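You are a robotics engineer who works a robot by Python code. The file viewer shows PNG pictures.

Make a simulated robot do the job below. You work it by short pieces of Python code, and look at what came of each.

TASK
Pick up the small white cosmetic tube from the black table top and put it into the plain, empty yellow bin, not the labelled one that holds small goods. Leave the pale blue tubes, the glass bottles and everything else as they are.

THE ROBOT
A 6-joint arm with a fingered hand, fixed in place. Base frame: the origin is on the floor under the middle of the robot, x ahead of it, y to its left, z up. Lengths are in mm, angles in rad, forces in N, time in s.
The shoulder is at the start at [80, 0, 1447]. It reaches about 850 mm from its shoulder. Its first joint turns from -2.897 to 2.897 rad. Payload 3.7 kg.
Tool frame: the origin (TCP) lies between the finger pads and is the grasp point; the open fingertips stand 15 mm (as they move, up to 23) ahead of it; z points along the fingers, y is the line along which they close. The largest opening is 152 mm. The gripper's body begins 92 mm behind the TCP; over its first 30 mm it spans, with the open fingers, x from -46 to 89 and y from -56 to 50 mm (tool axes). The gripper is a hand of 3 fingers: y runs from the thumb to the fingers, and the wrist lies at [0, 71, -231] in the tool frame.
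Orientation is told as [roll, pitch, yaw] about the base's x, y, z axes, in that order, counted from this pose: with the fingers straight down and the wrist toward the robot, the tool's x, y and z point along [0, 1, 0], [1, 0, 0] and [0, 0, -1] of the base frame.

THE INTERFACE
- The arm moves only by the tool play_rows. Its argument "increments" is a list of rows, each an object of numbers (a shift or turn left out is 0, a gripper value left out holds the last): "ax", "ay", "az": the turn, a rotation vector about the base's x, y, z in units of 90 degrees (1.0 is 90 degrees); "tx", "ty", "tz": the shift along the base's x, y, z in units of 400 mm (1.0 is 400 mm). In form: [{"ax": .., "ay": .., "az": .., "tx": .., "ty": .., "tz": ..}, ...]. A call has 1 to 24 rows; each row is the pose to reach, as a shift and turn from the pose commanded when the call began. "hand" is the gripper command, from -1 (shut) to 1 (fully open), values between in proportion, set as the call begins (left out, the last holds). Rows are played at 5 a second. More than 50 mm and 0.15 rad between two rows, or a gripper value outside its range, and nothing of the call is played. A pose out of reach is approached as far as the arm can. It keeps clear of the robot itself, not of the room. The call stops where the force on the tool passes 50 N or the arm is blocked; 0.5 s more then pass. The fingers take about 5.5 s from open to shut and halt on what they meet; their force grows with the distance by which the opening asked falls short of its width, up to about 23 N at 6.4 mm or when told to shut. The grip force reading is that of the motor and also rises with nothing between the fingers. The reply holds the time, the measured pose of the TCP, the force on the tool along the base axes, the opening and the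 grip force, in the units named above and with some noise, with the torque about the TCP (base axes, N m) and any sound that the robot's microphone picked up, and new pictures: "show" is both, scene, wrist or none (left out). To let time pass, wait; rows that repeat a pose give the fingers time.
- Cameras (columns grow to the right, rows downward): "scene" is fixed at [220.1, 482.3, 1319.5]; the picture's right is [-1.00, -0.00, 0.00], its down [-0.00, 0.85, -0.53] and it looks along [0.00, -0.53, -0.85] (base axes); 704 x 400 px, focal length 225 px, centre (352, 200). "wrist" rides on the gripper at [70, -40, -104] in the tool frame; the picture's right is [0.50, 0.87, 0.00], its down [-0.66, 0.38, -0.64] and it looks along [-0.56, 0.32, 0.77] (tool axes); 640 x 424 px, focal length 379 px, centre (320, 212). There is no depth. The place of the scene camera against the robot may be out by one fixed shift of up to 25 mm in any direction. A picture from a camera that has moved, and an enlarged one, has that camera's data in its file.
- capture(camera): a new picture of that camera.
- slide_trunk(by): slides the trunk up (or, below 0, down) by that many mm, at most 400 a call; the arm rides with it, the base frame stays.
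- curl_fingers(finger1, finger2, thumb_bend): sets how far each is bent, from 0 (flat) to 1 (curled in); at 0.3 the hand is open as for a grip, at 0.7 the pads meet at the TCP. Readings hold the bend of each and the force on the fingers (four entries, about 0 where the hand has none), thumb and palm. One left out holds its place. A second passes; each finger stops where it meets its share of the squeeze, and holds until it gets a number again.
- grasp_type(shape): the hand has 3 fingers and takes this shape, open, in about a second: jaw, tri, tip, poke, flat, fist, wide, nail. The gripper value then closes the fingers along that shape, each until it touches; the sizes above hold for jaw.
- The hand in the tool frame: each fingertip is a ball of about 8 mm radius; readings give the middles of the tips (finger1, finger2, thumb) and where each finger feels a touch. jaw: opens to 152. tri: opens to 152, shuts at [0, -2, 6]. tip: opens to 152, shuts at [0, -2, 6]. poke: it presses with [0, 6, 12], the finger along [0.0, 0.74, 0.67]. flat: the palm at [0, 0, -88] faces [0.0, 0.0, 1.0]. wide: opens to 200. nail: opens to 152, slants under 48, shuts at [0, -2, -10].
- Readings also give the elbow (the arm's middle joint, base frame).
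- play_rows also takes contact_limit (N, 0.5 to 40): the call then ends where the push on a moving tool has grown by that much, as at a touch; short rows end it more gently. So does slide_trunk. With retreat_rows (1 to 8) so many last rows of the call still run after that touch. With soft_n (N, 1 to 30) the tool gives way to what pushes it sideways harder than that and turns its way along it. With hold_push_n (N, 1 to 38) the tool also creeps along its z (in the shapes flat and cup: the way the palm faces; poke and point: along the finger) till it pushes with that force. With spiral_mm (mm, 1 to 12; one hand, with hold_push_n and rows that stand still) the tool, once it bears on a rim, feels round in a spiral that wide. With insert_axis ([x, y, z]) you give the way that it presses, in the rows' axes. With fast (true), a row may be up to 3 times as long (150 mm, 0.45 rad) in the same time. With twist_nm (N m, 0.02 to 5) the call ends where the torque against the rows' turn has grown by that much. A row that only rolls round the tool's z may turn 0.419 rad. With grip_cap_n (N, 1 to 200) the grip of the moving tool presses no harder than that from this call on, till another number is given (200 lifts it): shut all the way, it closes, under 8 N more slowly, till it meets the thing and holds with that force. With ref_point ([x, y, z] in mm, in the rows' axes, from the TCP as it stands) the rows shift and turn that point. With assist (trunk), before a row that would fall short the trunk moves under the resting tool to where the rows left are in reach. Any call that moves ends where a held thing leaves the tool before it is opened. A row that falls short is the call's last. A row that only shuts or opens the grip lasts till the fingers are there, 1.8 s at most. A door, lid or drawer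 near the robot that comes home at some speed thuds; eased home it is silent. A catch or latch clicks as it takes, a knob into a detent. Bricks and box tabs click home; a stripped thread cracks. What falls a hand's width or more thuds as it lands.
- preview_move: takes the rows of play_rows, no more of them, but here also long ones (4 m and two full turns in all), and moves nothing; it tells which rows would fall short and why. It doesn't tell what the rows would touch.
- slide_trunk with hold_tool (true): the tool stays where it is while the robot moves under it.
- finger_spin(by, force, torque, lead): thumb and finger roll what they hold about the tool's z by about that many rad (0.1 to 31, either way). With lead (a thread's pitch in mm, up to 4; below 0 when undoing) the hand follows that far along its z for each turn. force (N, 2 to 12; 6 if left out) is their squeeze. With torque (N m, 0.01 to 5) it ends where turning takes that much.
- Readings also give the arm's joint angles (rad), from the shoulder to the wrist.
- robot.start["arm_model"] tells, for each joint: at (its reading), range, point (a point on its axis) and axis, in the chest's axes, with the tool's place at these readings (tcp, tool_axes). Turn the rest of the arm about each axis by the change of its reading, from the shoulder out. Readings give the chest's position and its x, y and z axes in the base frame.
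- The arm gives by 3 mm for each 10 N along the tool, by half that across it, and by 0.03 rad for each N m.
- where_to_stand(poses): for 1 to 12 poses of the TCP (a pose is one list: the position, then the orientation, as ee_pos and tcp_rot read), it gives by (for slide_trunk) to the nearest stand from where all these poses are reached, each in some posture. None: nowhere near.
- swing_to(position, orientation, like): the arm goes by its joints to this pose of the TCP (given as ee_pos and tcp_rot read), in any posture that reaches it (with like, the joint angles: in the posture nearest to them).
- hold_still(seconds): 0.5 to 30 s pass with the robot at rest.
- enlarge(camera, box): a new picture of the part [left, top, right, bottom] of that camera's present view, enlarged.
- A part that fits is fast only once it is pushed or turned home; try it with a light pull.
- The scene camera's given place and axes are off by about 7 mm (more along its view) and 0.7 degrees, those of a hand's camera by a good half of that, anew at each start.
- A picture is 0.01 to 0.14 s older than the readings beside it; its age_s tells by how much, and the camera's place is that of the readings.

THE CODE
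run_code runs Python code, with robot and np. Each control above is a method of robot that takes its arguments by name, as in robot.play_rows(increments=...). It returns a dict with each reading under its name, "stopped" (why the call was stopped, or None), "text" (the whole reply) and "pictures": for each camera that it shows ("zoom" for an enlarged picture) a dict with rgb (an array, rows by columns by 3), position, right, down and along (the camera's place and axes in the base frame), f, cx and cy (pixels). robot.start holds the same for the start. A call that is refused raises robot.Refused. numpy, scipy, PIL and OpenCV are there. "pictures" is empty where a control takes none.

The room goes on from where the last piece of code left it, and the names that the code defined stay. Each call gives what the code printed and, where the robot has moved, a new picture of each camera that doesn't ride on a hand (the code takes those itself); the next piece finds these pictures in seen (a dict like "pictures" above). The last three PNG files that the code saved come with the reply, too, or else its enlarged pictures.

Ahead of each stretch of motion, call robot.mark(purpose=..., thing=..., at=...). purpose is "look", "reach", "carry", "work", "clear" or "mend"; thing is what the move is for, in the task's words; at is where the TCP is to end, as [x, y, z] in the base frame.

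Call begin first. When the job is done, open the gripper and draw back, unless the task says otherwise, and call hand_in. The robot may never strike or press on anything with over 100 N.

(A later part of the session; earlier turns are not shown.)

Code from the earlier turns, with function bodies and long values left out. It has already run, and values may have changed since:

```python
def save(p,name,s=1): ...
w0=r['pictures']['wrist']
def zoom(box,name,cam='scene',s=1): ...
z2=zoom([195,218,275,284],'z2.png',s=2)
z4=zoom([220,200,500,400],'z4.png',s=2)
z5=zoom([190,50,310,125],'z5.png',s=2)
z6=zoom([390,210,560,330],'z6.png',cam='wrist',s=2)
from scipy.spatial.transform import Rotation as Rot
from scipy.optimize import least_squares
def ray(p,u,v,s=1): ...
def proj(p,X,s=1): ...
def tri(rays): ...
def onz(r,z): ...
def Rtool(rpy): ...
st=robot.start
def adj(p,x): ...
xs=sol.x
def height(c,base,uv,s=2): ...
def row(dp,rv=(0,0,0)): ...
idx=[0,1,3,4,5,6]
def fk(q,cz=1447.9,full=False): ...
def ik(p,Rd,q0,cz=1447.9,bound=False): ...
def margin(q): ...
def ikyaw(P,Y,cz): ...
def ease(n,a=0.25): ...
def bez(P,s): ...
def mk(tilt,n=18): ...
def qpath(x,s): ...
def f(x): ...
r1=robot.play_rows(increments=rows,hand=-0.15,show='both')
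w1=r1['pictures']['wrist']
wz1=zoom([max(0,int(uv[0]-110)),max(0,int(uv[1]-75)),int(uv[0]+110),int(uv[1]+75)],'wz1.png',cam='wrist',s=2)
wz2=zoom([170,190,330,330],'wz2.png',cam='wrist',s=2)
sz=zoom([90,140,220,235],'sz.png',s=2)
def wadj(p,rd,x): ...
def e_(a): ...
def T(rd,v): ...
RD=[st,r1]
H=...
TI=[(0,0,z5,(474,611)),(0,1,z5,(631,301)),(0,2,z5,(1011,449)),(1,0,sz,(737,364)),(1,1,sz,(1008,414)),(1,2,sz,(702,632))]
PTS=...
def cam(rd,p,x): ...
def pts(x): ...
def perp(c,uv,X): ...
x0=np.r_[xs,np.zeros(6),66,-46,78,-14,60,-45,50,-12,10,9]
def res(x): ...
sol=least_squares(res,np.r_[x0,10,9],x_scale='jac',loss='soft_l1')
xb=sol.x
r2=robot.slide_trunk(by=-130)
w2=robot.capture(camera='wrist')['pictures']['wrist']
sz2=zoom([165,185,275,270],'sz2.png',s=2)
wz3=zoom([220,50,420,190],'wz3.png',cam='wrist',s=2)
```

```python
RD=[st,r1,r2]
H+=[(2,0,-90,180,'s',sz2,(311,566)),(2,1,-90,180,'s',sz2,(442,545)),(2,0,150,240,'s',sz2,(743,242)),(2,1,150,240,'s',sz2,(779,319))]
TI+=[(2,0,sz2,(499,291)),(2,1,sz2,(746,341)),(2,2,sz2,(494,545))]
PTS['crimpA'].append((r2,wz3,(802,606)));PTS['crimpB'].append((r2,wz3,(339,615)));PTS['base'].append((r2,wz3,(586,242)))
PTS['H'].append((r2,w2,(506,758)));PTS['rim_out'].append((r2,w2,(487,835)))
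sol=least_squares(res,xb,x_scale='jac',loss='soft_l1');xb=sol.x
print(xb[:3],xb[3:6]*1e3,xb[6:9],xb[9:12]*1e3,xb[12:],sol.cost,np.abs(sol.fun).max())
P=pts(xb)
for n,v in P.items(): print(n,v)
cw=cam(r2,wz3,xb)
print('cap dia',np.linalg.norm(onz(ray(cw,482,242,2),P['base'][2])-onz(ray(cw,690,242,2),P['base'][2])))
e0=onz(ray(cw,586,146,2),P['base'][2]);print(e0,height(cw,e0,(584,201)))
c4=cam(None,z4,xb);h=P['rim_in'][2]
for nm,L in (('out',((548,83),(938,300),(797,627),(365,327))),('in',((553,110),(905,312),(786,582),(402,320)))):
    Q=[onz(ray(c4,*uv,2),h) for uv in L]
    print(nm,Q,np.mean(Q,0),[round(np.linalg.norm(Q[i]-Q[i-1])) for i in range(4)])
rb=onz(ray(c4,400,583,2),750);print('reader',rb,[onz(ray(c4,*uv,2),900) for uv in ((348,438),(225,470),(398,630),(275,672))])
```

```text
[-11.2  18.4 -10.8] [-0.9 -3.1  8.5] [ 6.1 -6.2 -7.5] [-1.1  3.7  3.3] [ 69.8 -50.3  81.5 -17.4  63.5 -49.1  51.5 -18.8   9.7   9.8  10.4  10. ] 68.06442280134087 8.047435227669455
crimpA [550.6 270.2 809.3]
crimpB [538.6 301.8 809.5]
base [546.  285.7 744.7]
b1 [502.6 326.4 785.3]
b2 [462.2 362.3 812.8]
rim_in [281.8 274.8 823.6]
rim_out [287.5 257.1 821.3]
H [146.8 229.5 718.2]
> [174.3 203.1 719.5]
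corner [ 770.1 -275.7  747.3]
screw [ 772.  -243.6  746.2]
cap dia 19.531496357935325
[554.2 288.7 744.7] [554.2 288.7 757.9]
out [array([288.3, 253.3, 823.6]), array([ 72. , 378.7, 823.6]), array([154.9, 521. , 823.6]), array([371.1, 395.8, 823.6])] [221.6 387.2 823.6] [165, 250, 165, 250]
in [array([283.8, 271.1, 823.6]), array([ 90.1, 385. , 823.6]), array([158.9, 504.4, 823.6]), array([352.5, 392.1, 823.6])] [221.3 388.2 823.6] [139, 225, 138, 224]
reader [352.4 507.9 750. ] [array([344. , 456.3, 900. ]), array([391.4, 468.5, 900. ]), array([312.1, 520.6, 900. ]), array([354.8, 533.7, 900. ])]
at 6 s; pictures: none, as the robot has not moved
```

```python
def res(x):
    r=[];hb=x[12:20].reshape(2,2,2);w=x[20:24];dt=x[24:32].reshape(2,2,2)
    for cf,j,a,sa,k,p,uv in H:
        g=min(cf,1);h=hb[g,j]+(dt[g,j] if a==-90 else 0)
        X=T(RD[cf],h[0]*e_(a)+w[j+(2 if a==-90 else 0)]*e_(sa)+[0,0,h[1]])
        r+=list(perp(cam(None if k=='s' else RD[cf],p,x),uv,X)/(0.8 if k=='s' else 0.4))
    for cf,i,p,uv in TI: r+=list(perp(cam(None,p,x),uv,T(RD[cf],RD[cf]['fingertips'][i]))/1.8)
    P=pts(x)
    for n,o in PTS.items():
        for rd,p,uv in o: r+=list(perp(cam(rd,p,x),uv,P[n])/(0.7 if n[:3]!='rim' else 1.5))
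    r+=[(P['corner'][2]-P['base'][2])/4,(P['screw'][2]-P['base'][2])/4]
    r+=list(((P['crimpA']+P['crimpB'])/2-P['base'])[:2]/0.5)
    r+=list(x[:3]/15)+list(x[3:6]/0.009)+list(x[6:9]/3)+list(x[9:12]/0.006)+list(x[24:32]/[1,1,1,1,1,1,10,10])+list((w[:2]-w[2:])/0.5)
    return r
sol=least_squares(res,np.r_[xb[:24],np.zeros(8)],x_scale='jac');xb=sol.x
print(xb[:3],xb[3:6]*1e3,xb[6:9],xb[9:12]*1e3,xb[12:],sol.cost,np.abs(sol.fun).max())
P=pts(xb)
for n,v in P.items(): print(n,v)
c4=cam(None,z4,xb);h=P['rim_in'][2]
for nm,L in (('in',((553,110),(905,312),(786,582),(402,320))),):
    Q=[onz(ray(c4,*uv,2),h) for uv in L]
    print(nm,Q,np.mean(Q,0),[round(np.linalg.norm(Q[i]-Q[i-1])) for i in range(4)])
```

```text
[ -9.4  17.5 -12.9] [-2.1 -2.3  7.5] [ 4.5 -5.1 -6. ] [0.3 4.  2.1] [ 69.  -48.7  80.6 -15.7  62.3 -47.   54.8 -13.7   8.    7.9   8.2   8.2  -0.2   0.4   0.1   0.    0.7  -0.1  -8.   -3. ] 27.506640195432198 2.6989496418884755
crimpA [549.9 269.8 809.9]
crimpB [538.  301.1 810. ]
base [545.3 285.3 745.8]
b1 [502.1 325.6 786.3]
b2 [462.  361.2 813.5]
rim_in [282.7 274.1 823.7]
rim_out [288.3 256.4 820.9]
H [147.9 228.8 717.9]
> [175.4 202.7 719.7]
corner [ 768.4 -274.7  747.9]
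screw [ 770.6 -243.2  746.5]
in [array([284.6, 270.5, 823.7]), array([ 91.8, 384.1, 823.7]), array([160.4, 503. , 823.7]), array([353.1, 391. , 823.7])] [222.5 387.1 823.7] [139, 224, 137, 223]
at 6 s; pictures: none, as the robot has not moved
```

```python
robot.mark(purpose='reach',thing='small white cosmetic tube',at=[544.5,285.4,775])
rows=[row((-2.3*min(1,s*2.5),5.8*min(1,s*2.5),-71*s)) for s in ease(7,0.35)]
r3=robot.play_rows(increments=rows,hand=-0.42,show='both');print(r3['text'])
w3=r3['pictures']['wrist'];save(w3,'w3.png',2)
sz3=zoom([175,200,275,280],'sz3.png',s=2)
```

```text
t: 8.1
ee_pos: [544.4, 284.6, 772.3]
tcp_rot: [0.0, -0.003, -1.751]
wrist_force: [0.5, -0.8, -0.7]
ft_torque: [-0.03, -0.01, -0.02]
opening: 42.7
grip_force: 0.1
shape: jaw
bend: [0.59, 0.59, 0.59]
finger forces: [0.0, 0.0, 0.1, 0.1, 0.1, 0.1]
fingertips: [[26.4, 14.7, 6.1], [-25.5, 15.0, 5.6], [-0.2, -30.9, 6.0]]
joint angles: [-0.447, 0.702, 0.0, 0.712, 0.639, -1.059, 1.976]
elbow: [306.4, 108.1, 1077.3]
joints allow a turn about the tool's z of: [0.698, -0.349]
trunk travel left (down, up): [-677.0, 163.0]
chest position: [0.4, 0.6, 1317.6]
chest axes: [[1.0, 0.0, -0.0001], [0.0, 1.0, -0.0001], [0.0001, 0.0001, 1.0]]
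at 8 s; pictures: scene, w3.png, sz3.png
```

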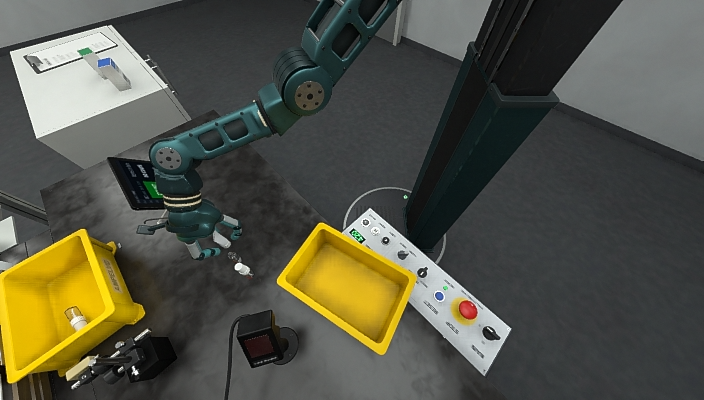

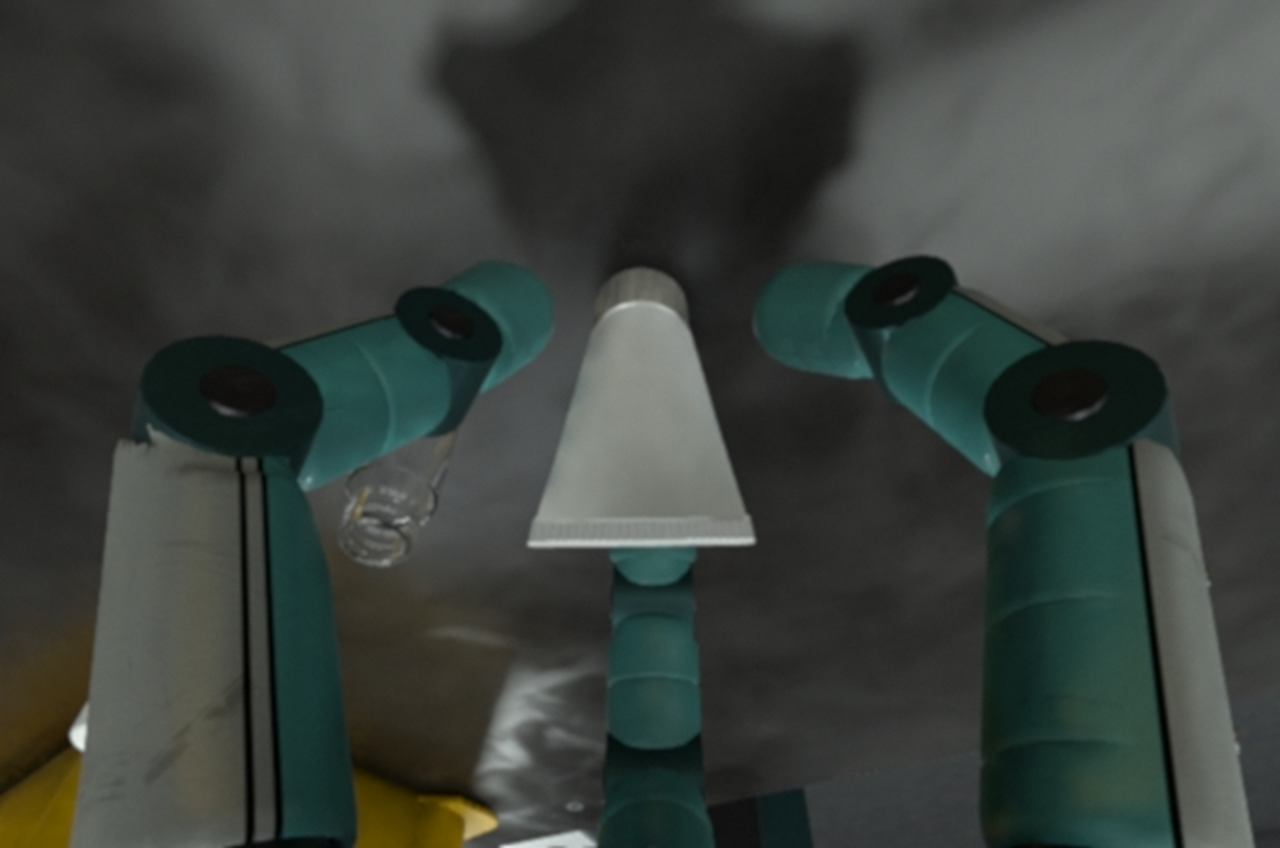

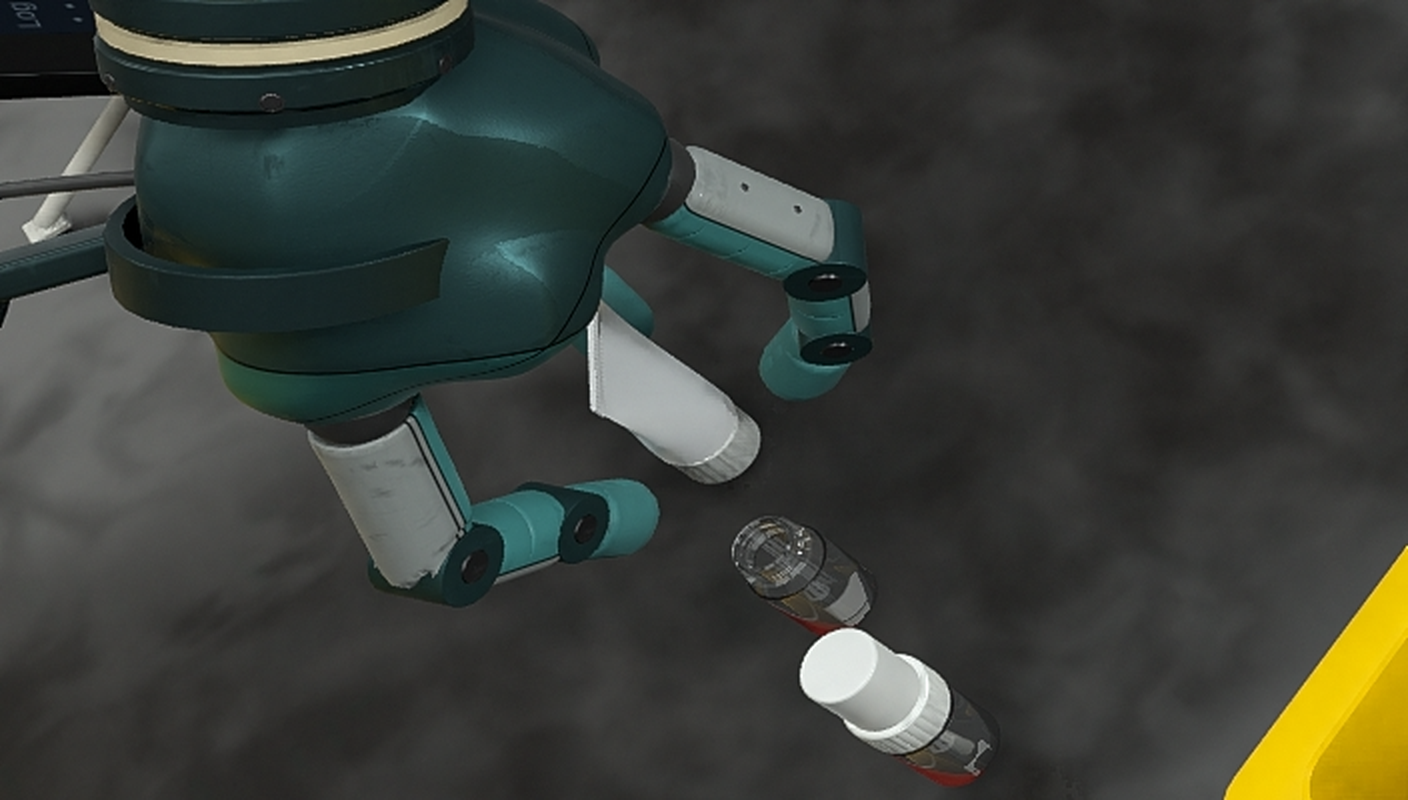

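```python
robot.mark(purpose='reach',thing='small white cosmetic tube',at=[544.4,284.6,772.3])
r4=robot.play_rows(increments=[row((0,0,0))],hand=-1,grip_cap_n=8,show='both');print(r4['text'])
w4=r4['pictures']['wrist'];save(w4,'w4.png',2)
sz4=zoom([175,200,275,280],'sz4.png',s=2)
```

```text
t: 9.9
ee_pos: [544.1, 284.7, 772.4]
tcp_rot: [0.001, -0.003, -1.751]
wrist_force: [0.0, -0.8, 0.2]
mean force: [-0.06, 0.15, 0.16]
ft_torque: [0.0, 0.02, -0.04]
opening: 15.0
grip_force: 7.8
shape: jaw
bend: [0.66, 0.65, 0.67]
finger forces: [6.0, 7.1, 0.1, 0.0, 6.8, 0.0]
fingertips: [[13.4, 8.5, 6.5], [-16.3, 9.3, 6.6], [-0.2, -13.8, 5.9]]
touch: [[8.0, 7.2, 6.2], [-10.6, 7.3, 5.8], [-1.3, -8.3, 5.8]]
joint angles: [-0.447, 0.702, 0.0, 0.716, 0.637, -1.061, 1.976]
elbow: [306.4, 108.1, 1077.3]
joints allow a turn about the tool's z of: [0.698, -0.349]
trunk travel left (down, up): [-677.0, 163.0]
chest position: [0.3, 0.6, 1317.6]
chest axes: [[1.0, 0.0, 0.0], [0.0, 1.0, -0.0001], [0.0, 0.0001, 1.0]]
at 10 s; pictures: scene, w4.png, sz4.png
```

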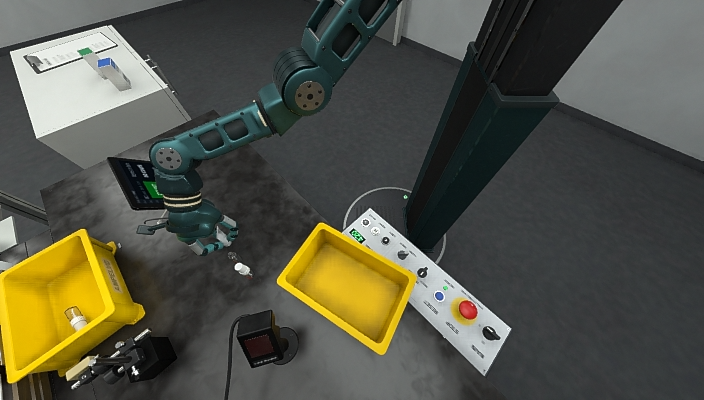

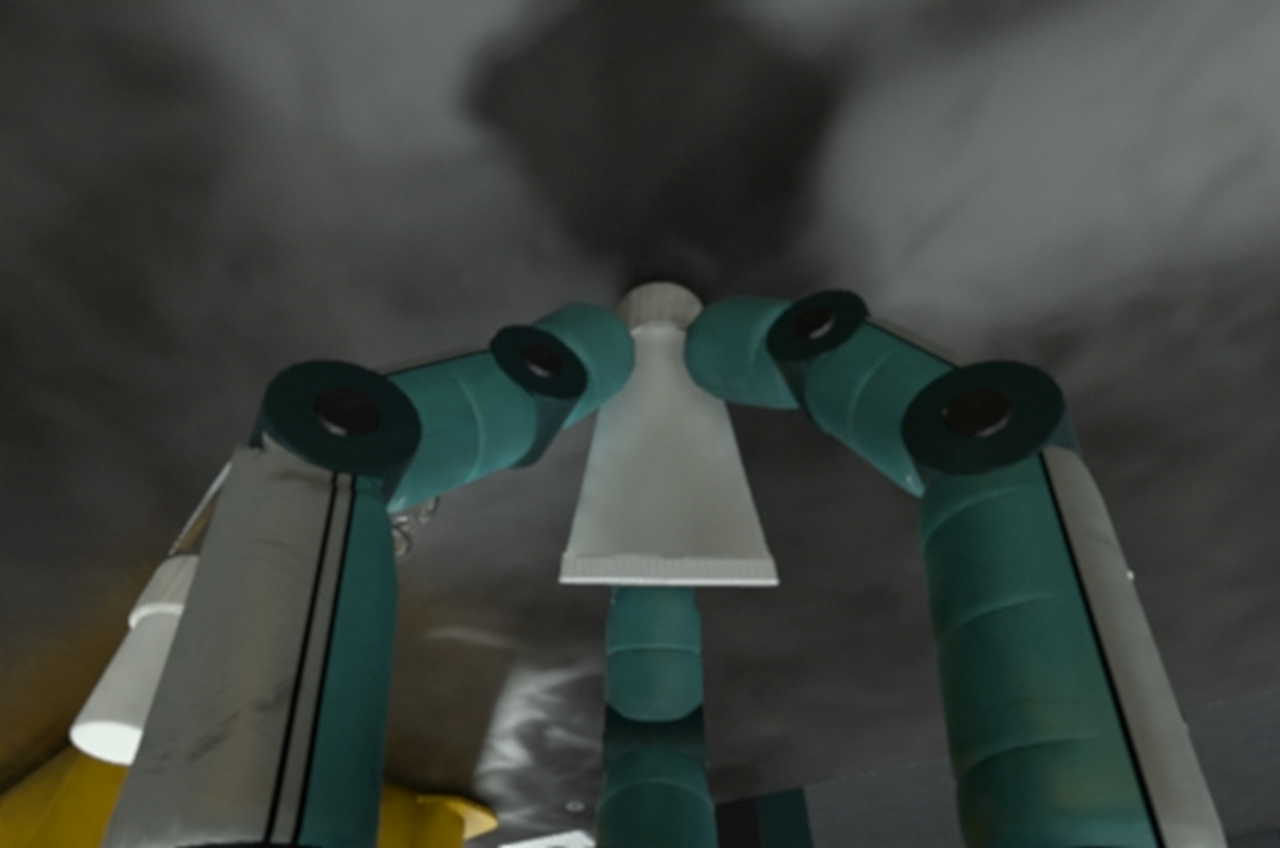

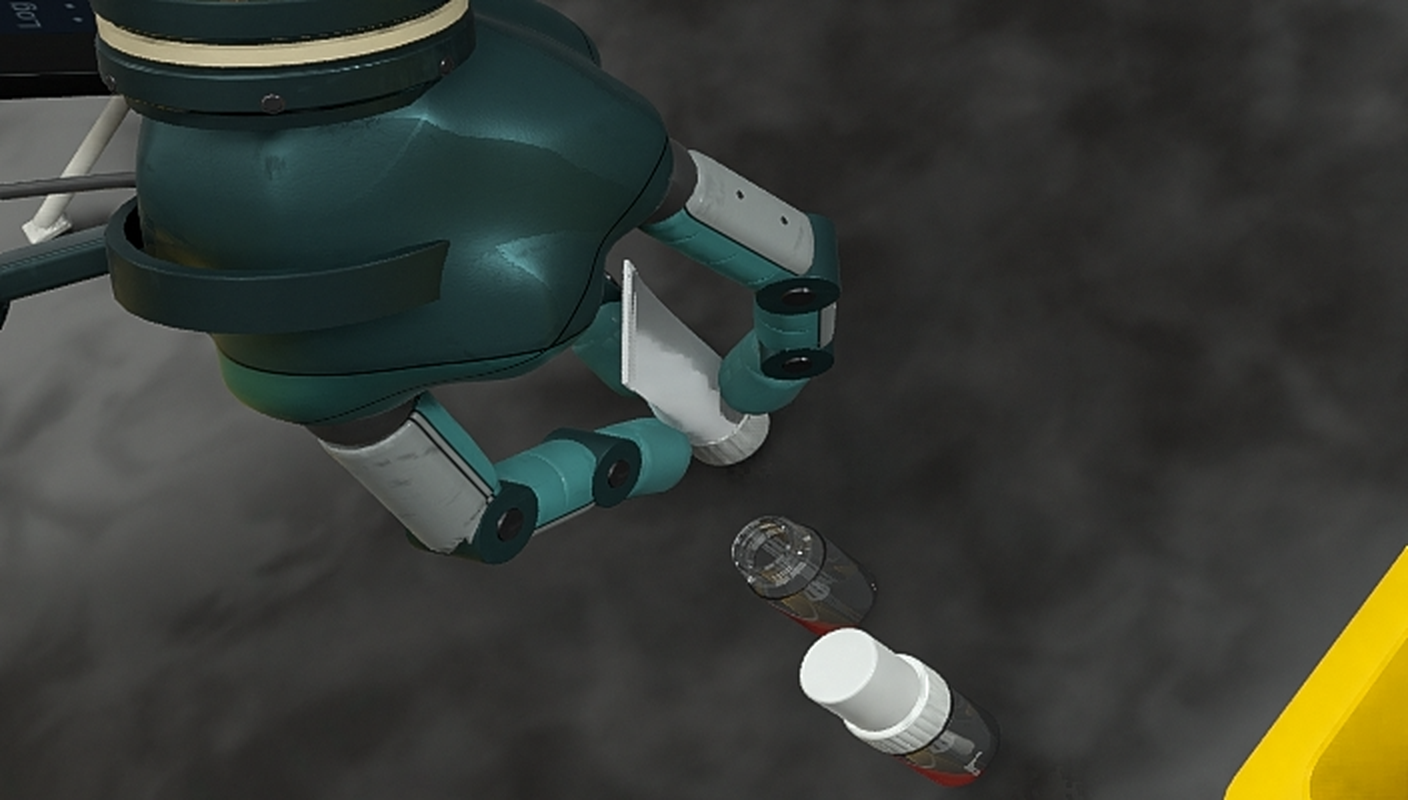

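```python
cs4=cam(None,sz4,xb);cw4=cam(r4,w4,xb);cs3=cam(None,sz3,xb);cw3=cam(r3,w3,xb)
def t2(c1,a,c2_,b): return tri([ray(c1,*a,2),ray(c2_,*b,2)])
B3=t2(cs3,(594,410),cw3,(528,545));b3=t2(cs3,(714,442),cw3,(642,306));print(B3,b3)
A4=t2(cs4,(627,261),cw4,(779,584));B4=t2(cs4,(626,384),cw4,(559,581));b4=t2(cs4,(725,424),cw4,(661,319));print(A4,B4,b4,sep='\n')
ax=(A4[0]+B4[0])/2-b4[0];print(ax);ax/=np.linalg.norm(ax)
print(np.degrees(np.arccos(ax[2])))
pc=np.array(r4['ee_pos']);Rc=Rtool(r4['tcp_rot'])
fix=np.cross(ax,[0,0,1])*0.85
place=np.array([208,410,0.])
def polypath(Pts,n,a=0.2):
    Pts=np.array(Pts);L=np.r_[0,np.cumsum(np.linalg.norm(np.diff(Pts,axis=0),axis=1))]
    return [(np.array([np.interp(s*L[-1],L,Pts[:,k]) for k in range(3)]),s) for s in ease(n,a)]
U=np.linspace(0,1,30)
Pts=[pc]+[bez([(pc[0],pc[1],825),(pc[0],pc[1],888),(480,296,888)],s) for s in U]+[bez([(480,296,888),(350,320,888),(245,387,885)],s) for s in U[1:]]+[bez([(245,387,885),(208,410,884),(208,410,855)],s) for s in U[1:]]
q=np.array(r4['joint angles']);rows=[];prev=pc
np.set_printoptions(precision=2)
for p,s in polypath(Pts,20):
    u=np.clip((s-0.15)/0.8,0,1);u=u*u*(3-2*u)
    Rd=Rot.from_rotvec([0,0,np.radians(40)*u])*Rot.from_rotvec(fix*u)
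    q,e=ik(p,Rd.as_matrix()@Rc,q,1317.6);print(p.round(),q[idx],round(margin(q),2),round(np.linalg.norm(p-prev)),fk(q,1317.6,True)[2][[3,5]].round().tolist());prev=p
    rows.append(row(p-pc,Rd.as_rotvec()))
print(robot.preview_move(increments=rows)['text'])
```

```text
(array([538.5, 301.5, 809. ]), [np.float64(0.4084392641583632), np.float64(0.40843926415832876)]) (array([545.8, 285.4, 745.5]), [np.float64(1.0856042251437426), np.float64(1.0856042251437001)])
(array([543. , 263.3, 809.7]), [np.float64(0.5009959548325147), np.float64(0.500995954832463)])
(array([532.7, 295.2, 809.8]), [np.float64(0.422417369680881), np.float64(0.42241736968097165)])
(array([544.1, 280.6, 746. ]), [np.float64(1.1553676828805137), np.float64(1.1553676828804431)])
[-6.3 -1.4 63.8]
5.739079135633616
[544. 285. 776.] [-0.45  0.7   0.73  0.63 -1.07  1.99] 0.7 4 [[302.0, 106.0, 1079.0], [531.0, 216.0, 1007.0]]
[544. 285. 787.] [-0.45  0.68  0.8   0.62 -1.12  2.02] 0.77 11 [[299.0, 105.0, 1075.0], [531.0, 216.0, 1018.0]]
[544. 285. 805.] [-0.45  0.67  0.91  0.59 -1.19  2.08] 0.82 18 [[295.0, 103.0, 1071.0], [531.0, 216.0, 1036.0]]
[544. 285. 831.] [-0.45  0.66  1.02  0.57 -1.27  2.14] 0.73 26 [[293.0, 102.0, 1069.0], [531.0, 216.0, 1062.0]]
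[537. 286. 859.] [-0.45  0.64  1.16  0.56 -1.38  2.21] 0.63 29 [[289.0, 102.0, 1065.0], [525.0, 217.0, 1090.0]]
[517. 289. 880.] [-0.48  0.6   1.31  0.55 -1.48  2.27] 0.53 29 [[278.0, 102.0, 1056.0], [507.0, 220.0, 1111.0]]
[490. 294. 888.] [-0.51  0.55  1.43  0.55 -1.55  2.3 ] 0.46 29 [[262.0, 102.0, 1045.0], [484.0, 225.0, 1119.0]]
[461. 300. 888.] [-0.55  0.5   1.52  0.56 -1.6   2.31] 0.41 29 [[247.0, 101.0, 1035.0], [461.0, 231.0, 1119.0]]
[432. 307. 888.] [-0.59  0.46  1.6   0.58 -1.65  2.31] 0.36 29 [[233.0, 102.0, 1028.0], [439.0, 239.0, 1119.0]]
[404. 314. 888.] [-0.63  0.43  1.65  0.59 -1.69  2.3 ] 0.32 29 [[220.0, 103.0, 1022.0], [418.0, 249.0, 1119.0]]
[376. 323. 887.] [-0.69  0.4   1.69  0.61 -1.73  2.3 ] 0.28 29 [[209.0, 106.0, 1018.0], [397.0, 260.0, 1119.0]]
[348. 334. 887.] [-0.75  0.39  1.72  0.62 -1.75  2.3 ] 0.25 29 [[198.0, 109.0, 1015.0], [377.0, 274.0, 1119.0]]
[321. 345. 887.] [-0.81  0.37  1.74  0.63 -1.77  2.3 ] 0.23 29 [[189.0, 114.0, 1013.0], [356.0, 289.0, 1119.0]]
[295. 358. 886.] [-0.88  0.37  1.75  0.63 -1.78  2.31] 0.23 29 [[180.0, 120.0, 1012.0], [334.0, 306.0, 1118.0]]
[269. 372. 886.] [-0.95  0.37  1.75  0.62 -1.78  2.32] 0.23 29 [[171.0, 127.0, 1012.0], [312.0, 323.0, 1118.0]]
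[244. 388. 885.] [-1.02  0.37  1.74  0.61 -1.76  2.34] 0.25 29 [[162.0, 134.0, 1013.0], [290.0, 341.0, 1117.0]]
[223. 401. 880.] [-1.08  0.38  1.71  0.59 -1.72  2.37] 0.29 26 [[154.0, 140.0, 1013.0], [269.0, 355.0, 1113.0]]
[211. 408. 869.] [-1.12  0.37  1.68  0.58 -1.67  2.37] 0.34 18 [[148.0, 140.0, 1012.0], [257.0, 363.0, 1101.0]]
[208. 410. 859.] [-1.12  0.36  1.65  0.57 -1.64  2.35] 0.37 11 [[146.0, 138.0, 1010.0], [255.0, 364.0, 1091.0]]
[208. 410. 855.] [-1.12  0.36  1.65  0.57 -1.63  2.35] 0.38 4 [[145.0, 137.0, 1010.0], [255.0, 365.0, 1087.0]]
every row is in reach
fingertips at the last pose, as now bent (base frame): [[223.0, 410.0, 849.0], [199.0, 395.0, 852.0], [201.0, 423.0, 850.0]]
at 10 s; pictures: scene
```

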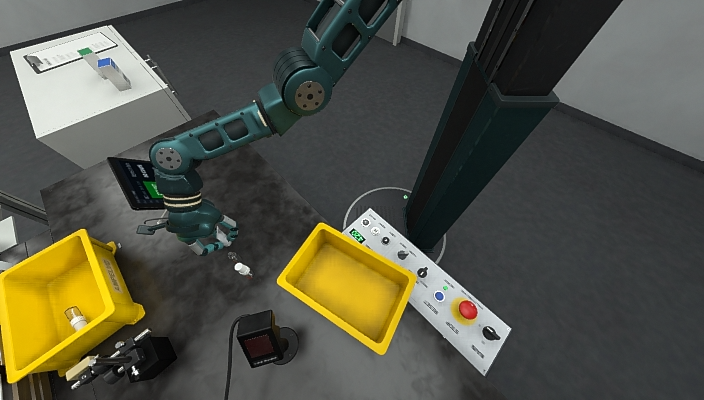

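```python
Pts=[pc]+[bez([(pc[0],pc[1],825),(pc[0],pc[1],888),(480,296,888)],s) for s in U]+[bez([(480,296,888),(350,320,888),(243,385,885)],s) for s in U[1:]]+[bez([(243,385,885),(206,407,884),(206,407,855)],s) for s in U[1:]]
rows=[]
for p,s in polypath(Pts,20):
    u=np.clip((s-0.15)/0.8,0,1);u=u*u*(3-2*u)
    Rd=Rot.from_rotvec([0,0,np.radians(40)*u])*Rot.from_rotvec(fix*u)
    rows.append(row(p-pc,Rd.as_rotvec()))
robot.mark(purpose='carry',thing='small white cosmetic tube',at=[206,407,855])
r5=robot.play_rows(increments=rows,show='both');print(r5['text'])
w5=r5['pictures']['wrist'];save(w5,'w5.png',2)
sz5=zoom([200,200,480,390],'sz5.png',s=2)
```

```text
t: 14.4
ee_pos: [205.2, 408.5, 856.6]
tcp_rot: [-0.082, -0.03, -1.044]
wrist_force: [0.6, 0.5, 0.0]
ft_torque: [0.02, 0.01, 0.0]
opening: 15.5
grip_force: 7.1
shape: jaw
bend: [0.66, 0.65, 0.67]
finger forces: [6.4, 7.6, 0.0, 0.0, 6.9, 0.0]
fingertips: [[13.4, 8.5, 6.5], [-16.3, 9.3, 6.6], [-0.2, -13.8, 5.9]]
touch: [[8.0, 7.0, 5.7], [-9.9, 7.3, 5.7], [-0.4, -8.5, 6.1]]
joint angles: [-1.122, 0.351, 0.0, 1.656, 0.581, -1.634, 2.347]
elbow: [144.8, 133.0, 1008.4]
joints allow a turn about the tool's z of: [0.698, -0.698]
trunk travel left (down, up): [-677.0, 163.0]
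chest position: [0.3, 0.7, 1317.6]
chest axes: [[1.0, 0.0, 0.0], [0.0, 1.0, -0.0002], [0.0, 0.0002, 1.0]]
at 14 s; pictures: scene, w5.png, sz5.png
```

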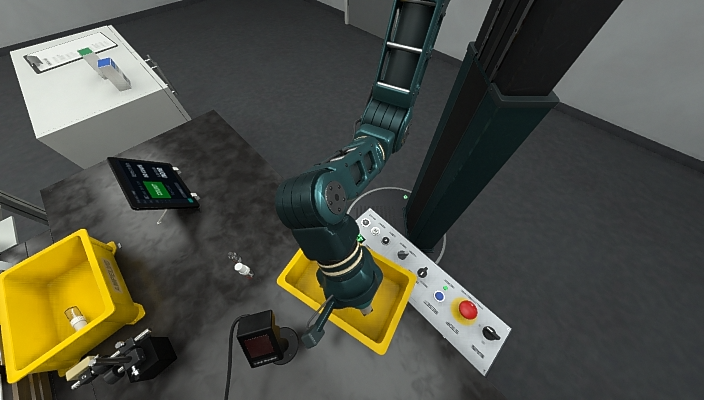

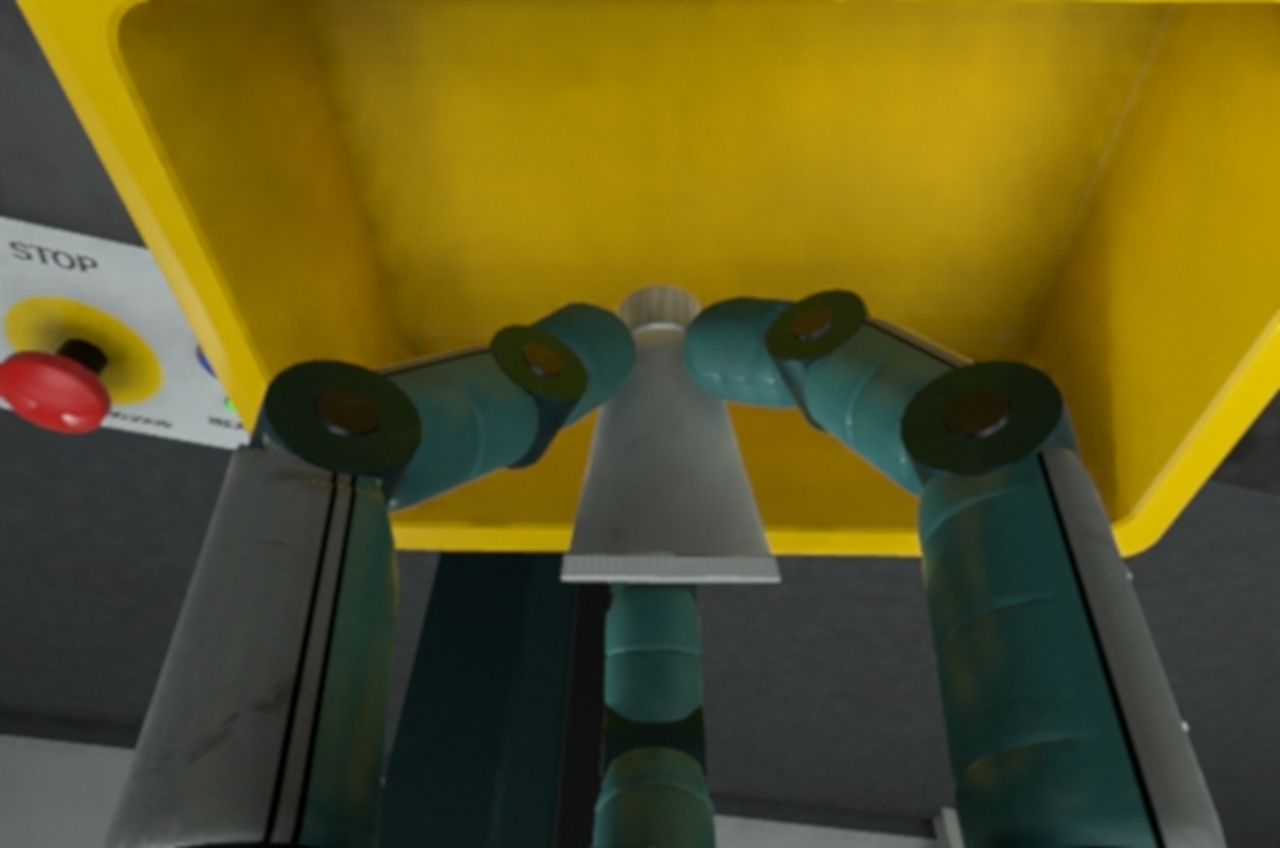

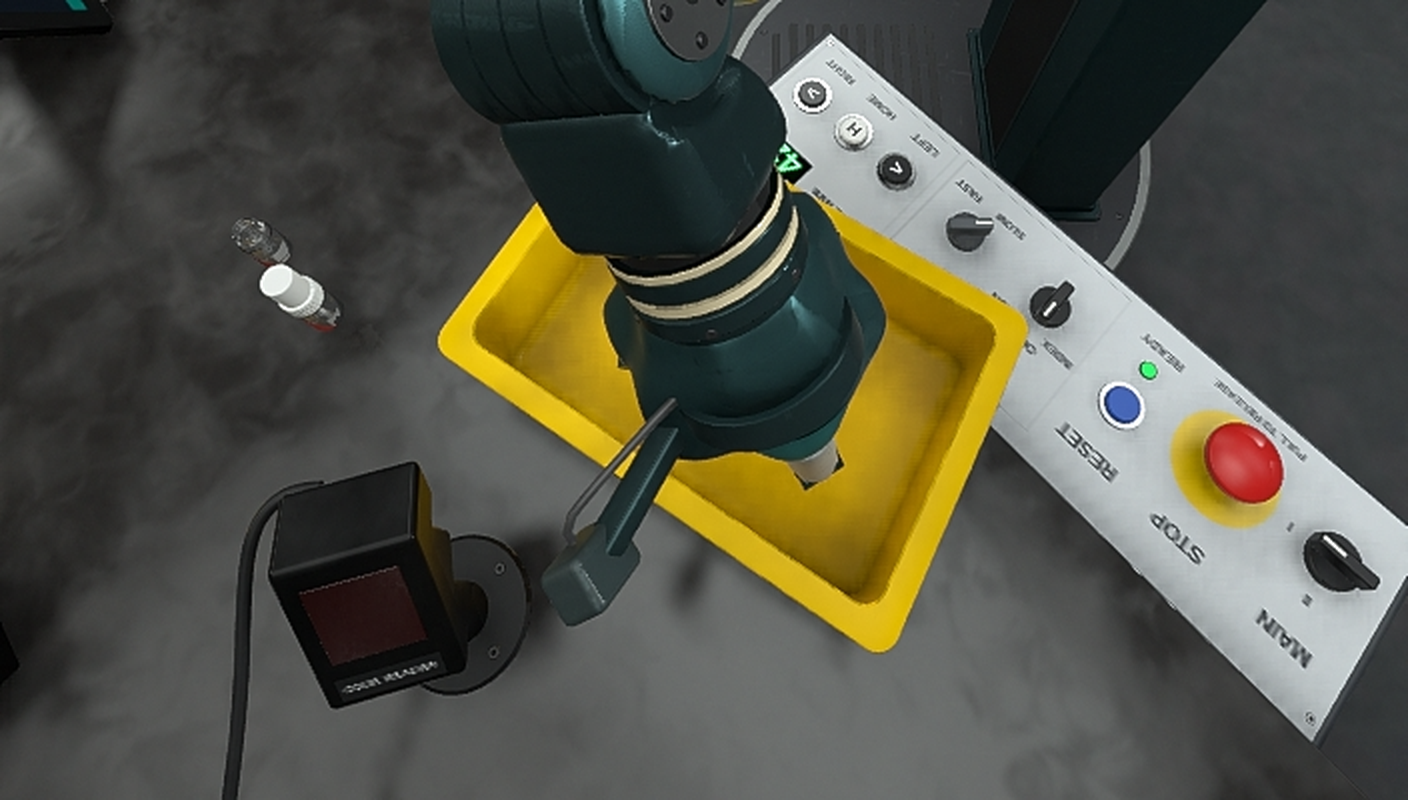

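```python
cw5=cam(r5,w5,xb);c4=cam(None,z4,xb)
np.set_printoptions(precision=1)
print(t2(c4,(556,115),cw5,(1127,521)),t2(c4,(785,575),cw5,(126,12)))
print('floor',t2(c4,(568,168),cw5,(1030,345)),t2(c4,(863,346),cw5,(408,338)))
n=e_(59.6);p5=np.array(r5['ee_pos'])
for uv in ((480,524),(850,529),(1100,3)): print((onz(ray(cw5,*uv,2),823)-p5)@n)
```

```text
(array([283.7, 271.9, 819.7]), [np.float64(0.5485561808811584), np.float64(0.548556180881348)]) (array([161.2, 500.4, 827.8]), [np.float64(0.1520000079972874), np.float64(0.15200000799744906)])
floor (array([284.1, 273.6, 741. ]), [np.float64(0.28952734105646943), np.float64(0.28952734105653727)]) (array([ 99.8, 389.5, 751.9]), [np.float64(3.2676840249187946), np.float64(3.267684024918736)])
-78.83472328730916
-79.00102821572146
58.34246974342713
at 14 s; pictures: none, as the robot has not moved
```

```python
robot.mark(purpose='carry',thing='small white cosmetic tube',at=[206,408,776])
rows=[row((0,0,-d)) for d in (15,30,45,60,66,70,73,76,78,80,82,84,86)]
r6=robot.play_rows(increments=rows,contact_limit=2.0,show='both');print(r6['text'])
w6=r6['pictures']['wrist'];save(w6,'w6.png',2)
```

```text
t: 19.0
ee_pos: [206.6, 409.4, 775.7]
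tcp_rot: [-0.082, -0.03, -1.044]
wrist_force: [-0.5, -0.6, 0.5]
ft_torque: [0.0, 0.0, 0.01]
opening: 15.5
grip_force: 7.8
shape: jaw
bend: [0.66, 0.65, 0.67]
finger forces: [6.5, 8.2, 0.0, 0.1, 7.2, 0.0]
fingertips: [[13.0, 8.4, 6.1], [-15.9, 9.1, 5.9], [-0.2, -13.8, 5.9]]
touch: [[7.7, 7.0, 6.0], [-10.2, 7.6, 5.9], [-0.9, -7.8, 5.7]]
joint angles: [-1.122, 0.312, 0.0, 1.407, 0.59, -1.393, 2.189]
elbow: [140.9, 124.7, 1003.1]
joints allow a turn about the tool's z of: [0.698, -1.396]
trunk travel left (down, up): [-678.0, 162.0]
chest position: [0.3, 0.6, 1317.6]
chest axes: [[1.0, 0.0, 0.0], [0.0, 1.0, -0.0001], [0.0, 0.0001, 1.0]]
stopped in row 13: the force on the tool changed by as much as was asked; the commanded pose now lies on the row's line, as far along as the tool got
at 19 s; pictures: scene, w6.png
```

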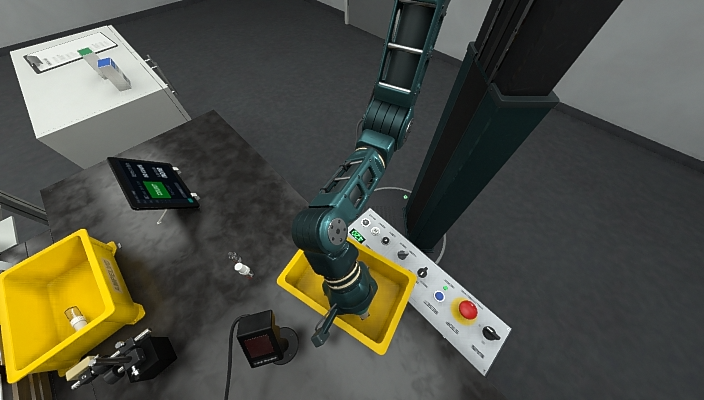

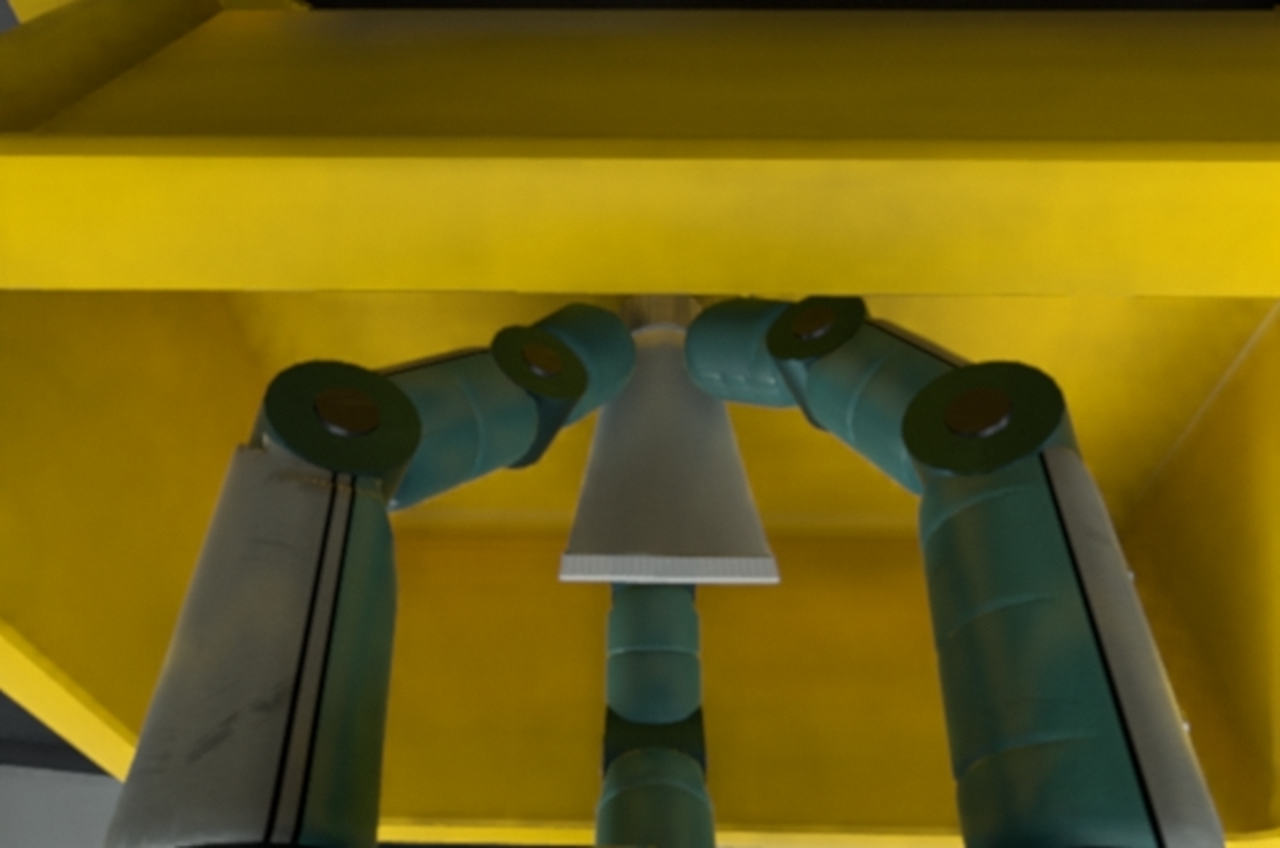

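```python
robot.mark(purpose='clear',thing='small white cosmetic tube',at=[206.6,409.4,775.7])
r7=robot.play_rows(increments=[row((0,0,0))],hand=-0.38,show='both');print(r7['text'])
w7=r7['pictures']['wrist'];save(w7,'w7.png',2)
pr=np.array(r7['ee_pos'])
Pts=[pr]+[bez([(pr[0],pr[1],850),(pr[0],pr[1],925),(260,360,935)],s) for s in U]
rows=[];q=np.array(r7['joint angles']);Rr=Rtool(r7['tcp_rot']);rvE=Rot.from_matrix(Rtool([0,0,np.radians(-75)])@Rr.T).as_rotvec()
for p,s in polypath(Pts,11,0.3):
    u=np.clip((s-0.35)/0.65,0,1)
    q,e=ik(p,Rot.from_rotvec(rvE*u).as_matrix()@Rr,q,1317.6);print(p,round(margin(q),2))
    rows.append(row(p-pr,rvE*u))
print(robot.preview_move(increments=rows)['text'])
```

```text
t: 20.4
ee_pos: [206.6, 409.3, 775.2]
tcp_rot: [-0.082, -0.03, -1.044]
wrist_force: [0.3, -0.6, -0.2]
mean force: [-0.23, 0.03, 0.58]
ft_torque: [0.0, 0.01, 0.02]
opening: 47.2
grip_force: 0.0
shape: jaw
bend: [0.58, 0.57, 0.58]
finger forces: [0.0, 0.1, 0.0, 0.0, 0.1, 0.1]
fingertips: [[26.4, 15.9, 5.9], [-28.4, 15.9, 6.2], [0.2, -31.7, 6.0]]
joint angles: [-1.122, 0.312, 0.0, 1.405, 0.592, -1.393, 2.187]
elbow: [140.9, 124.7, 1003.1]
joints allow a turn about the tool's z of: [0.698, -1.396]
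trunk travel left (down, up): [-678.0, 162.0]
chest position: [0.3, 0.7, 1317.6]
chest axes: [[1.0, 0.0, 0.0], [0.0, 1.0, -0.0001], [0.0, 0.0001, 1.0]]
[206.6 409.3 779.1] 0.61
[206.6 409.3 790.9] 0.57
[206.6 409.3 810.5] 0.51
[206.6 409.3 836.1] 0.43
[207.  408.9 862. ] 0.38
[210.9 405.3 887.3] 0.33
[220.4 396.5 909.5] 0.27
[235.2 382.9 925. ] 0.23
[248.7 370.4 931.9] 0.2
[257.2 362.6 934.4] 0.19
[260. 360. 935.] 0.19
every row is in reach
fingertips at the last pose, as now bent (base frame): [[290.0, 350.0, 929.0], [237.0, 336.0, 929.0], [251.0, 389.0, 929.0]]
at 20 s; pictures: scene, w7.png
```

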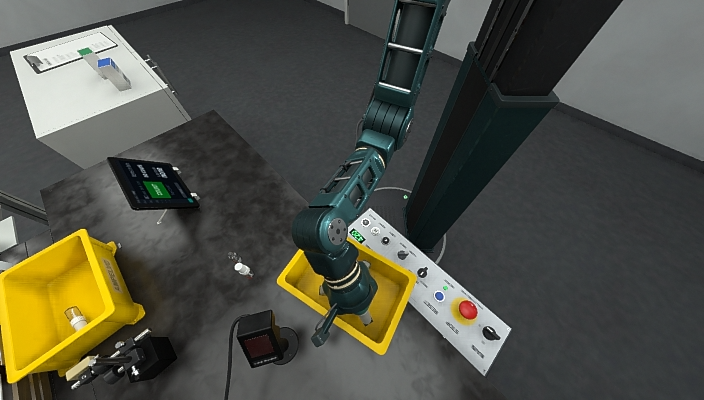

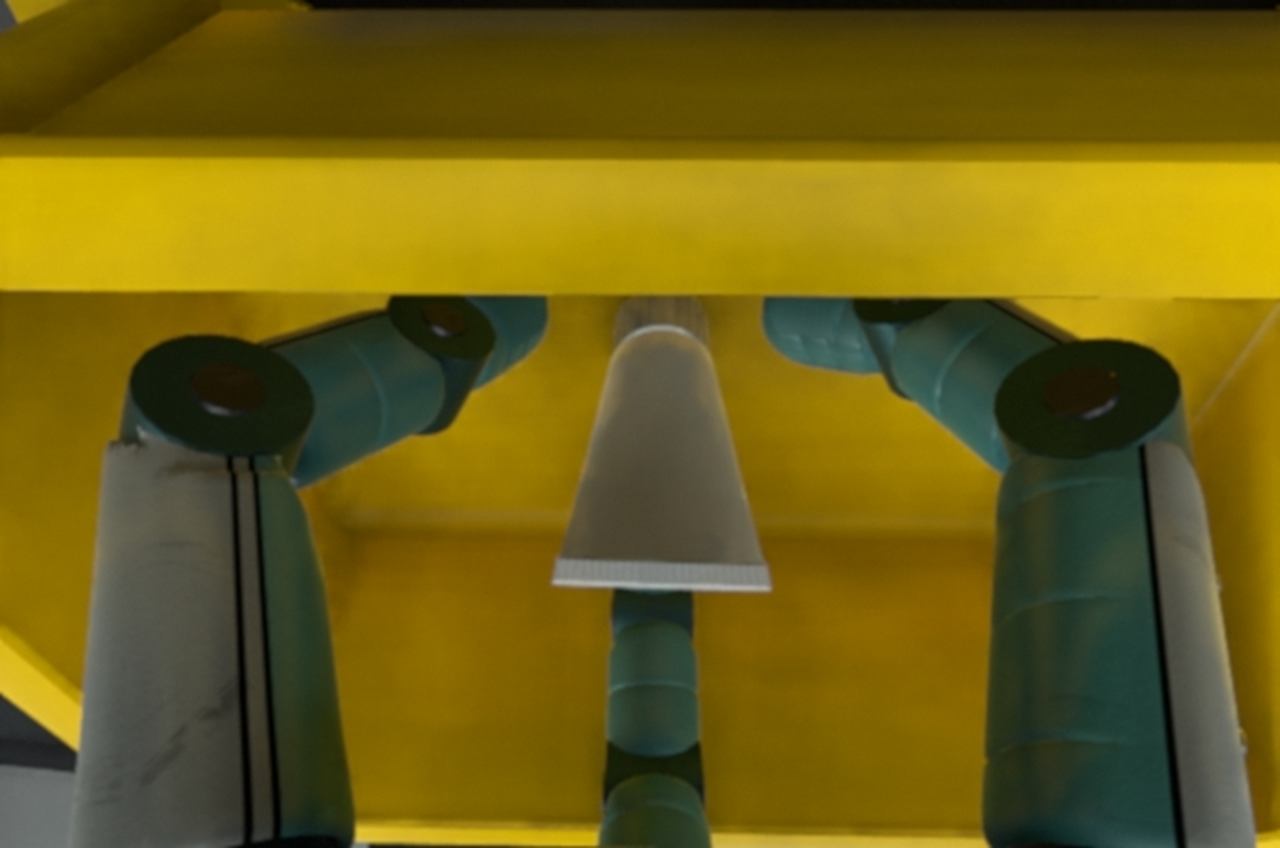

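```python
robot.mark(purpose='clear',thing='small white cosmetic tube',at=[260,360,935])
r8=robot.play_rows(increments=rows,show='both');print(r8['text'])
save(r8['pictures']['wrist'],'w8.png',2)
sz8=zoom([220,200,500,400],'sz8.png',s=2)
save(r8['pictures']['scene'],'s8.png',2)
```

```text
t: 23.0
ee_pos: [259.6, 358.5, 935.9]
tcp_rot: [0.007, -0.004, -1.309]
wrist_force: [-0.2, 0.2, -1.1]
ft_torque: [0.01, -0.05, -0.01]
opening: 47.3
grip_force: 0.0
shape: jaw
bend: [0.58, 0.57, 0.58]
finger forces: [0.0, 0.1, 0.0, 0.0, 0.1, 0.0]
fingertips: [[26.4, 15.9, 5.9], [-28.4, 15.9, 6.2], [0.2, -31.7, 6.0]]
joint angles: [-0.979, 0.323, 0.0, 2.039, 0.517, -1.822, 2.557]
elbow: [159.6, 114.8, 1004.8]
joints allow a turn about the tool's z of: [0.524, -0.349]
trunk travel left (down, up): [-678.0, 162.0]
chest position: [0.3, 0.6, 1317.6]
chest axes: [[1.0, 0.0, 0.0], [0.0, 1.0, -0.0001], [0.0, 0.0001, 1.0]]
at 23 s; pictures: scene, w8.png, sz8.png, s8.png
```

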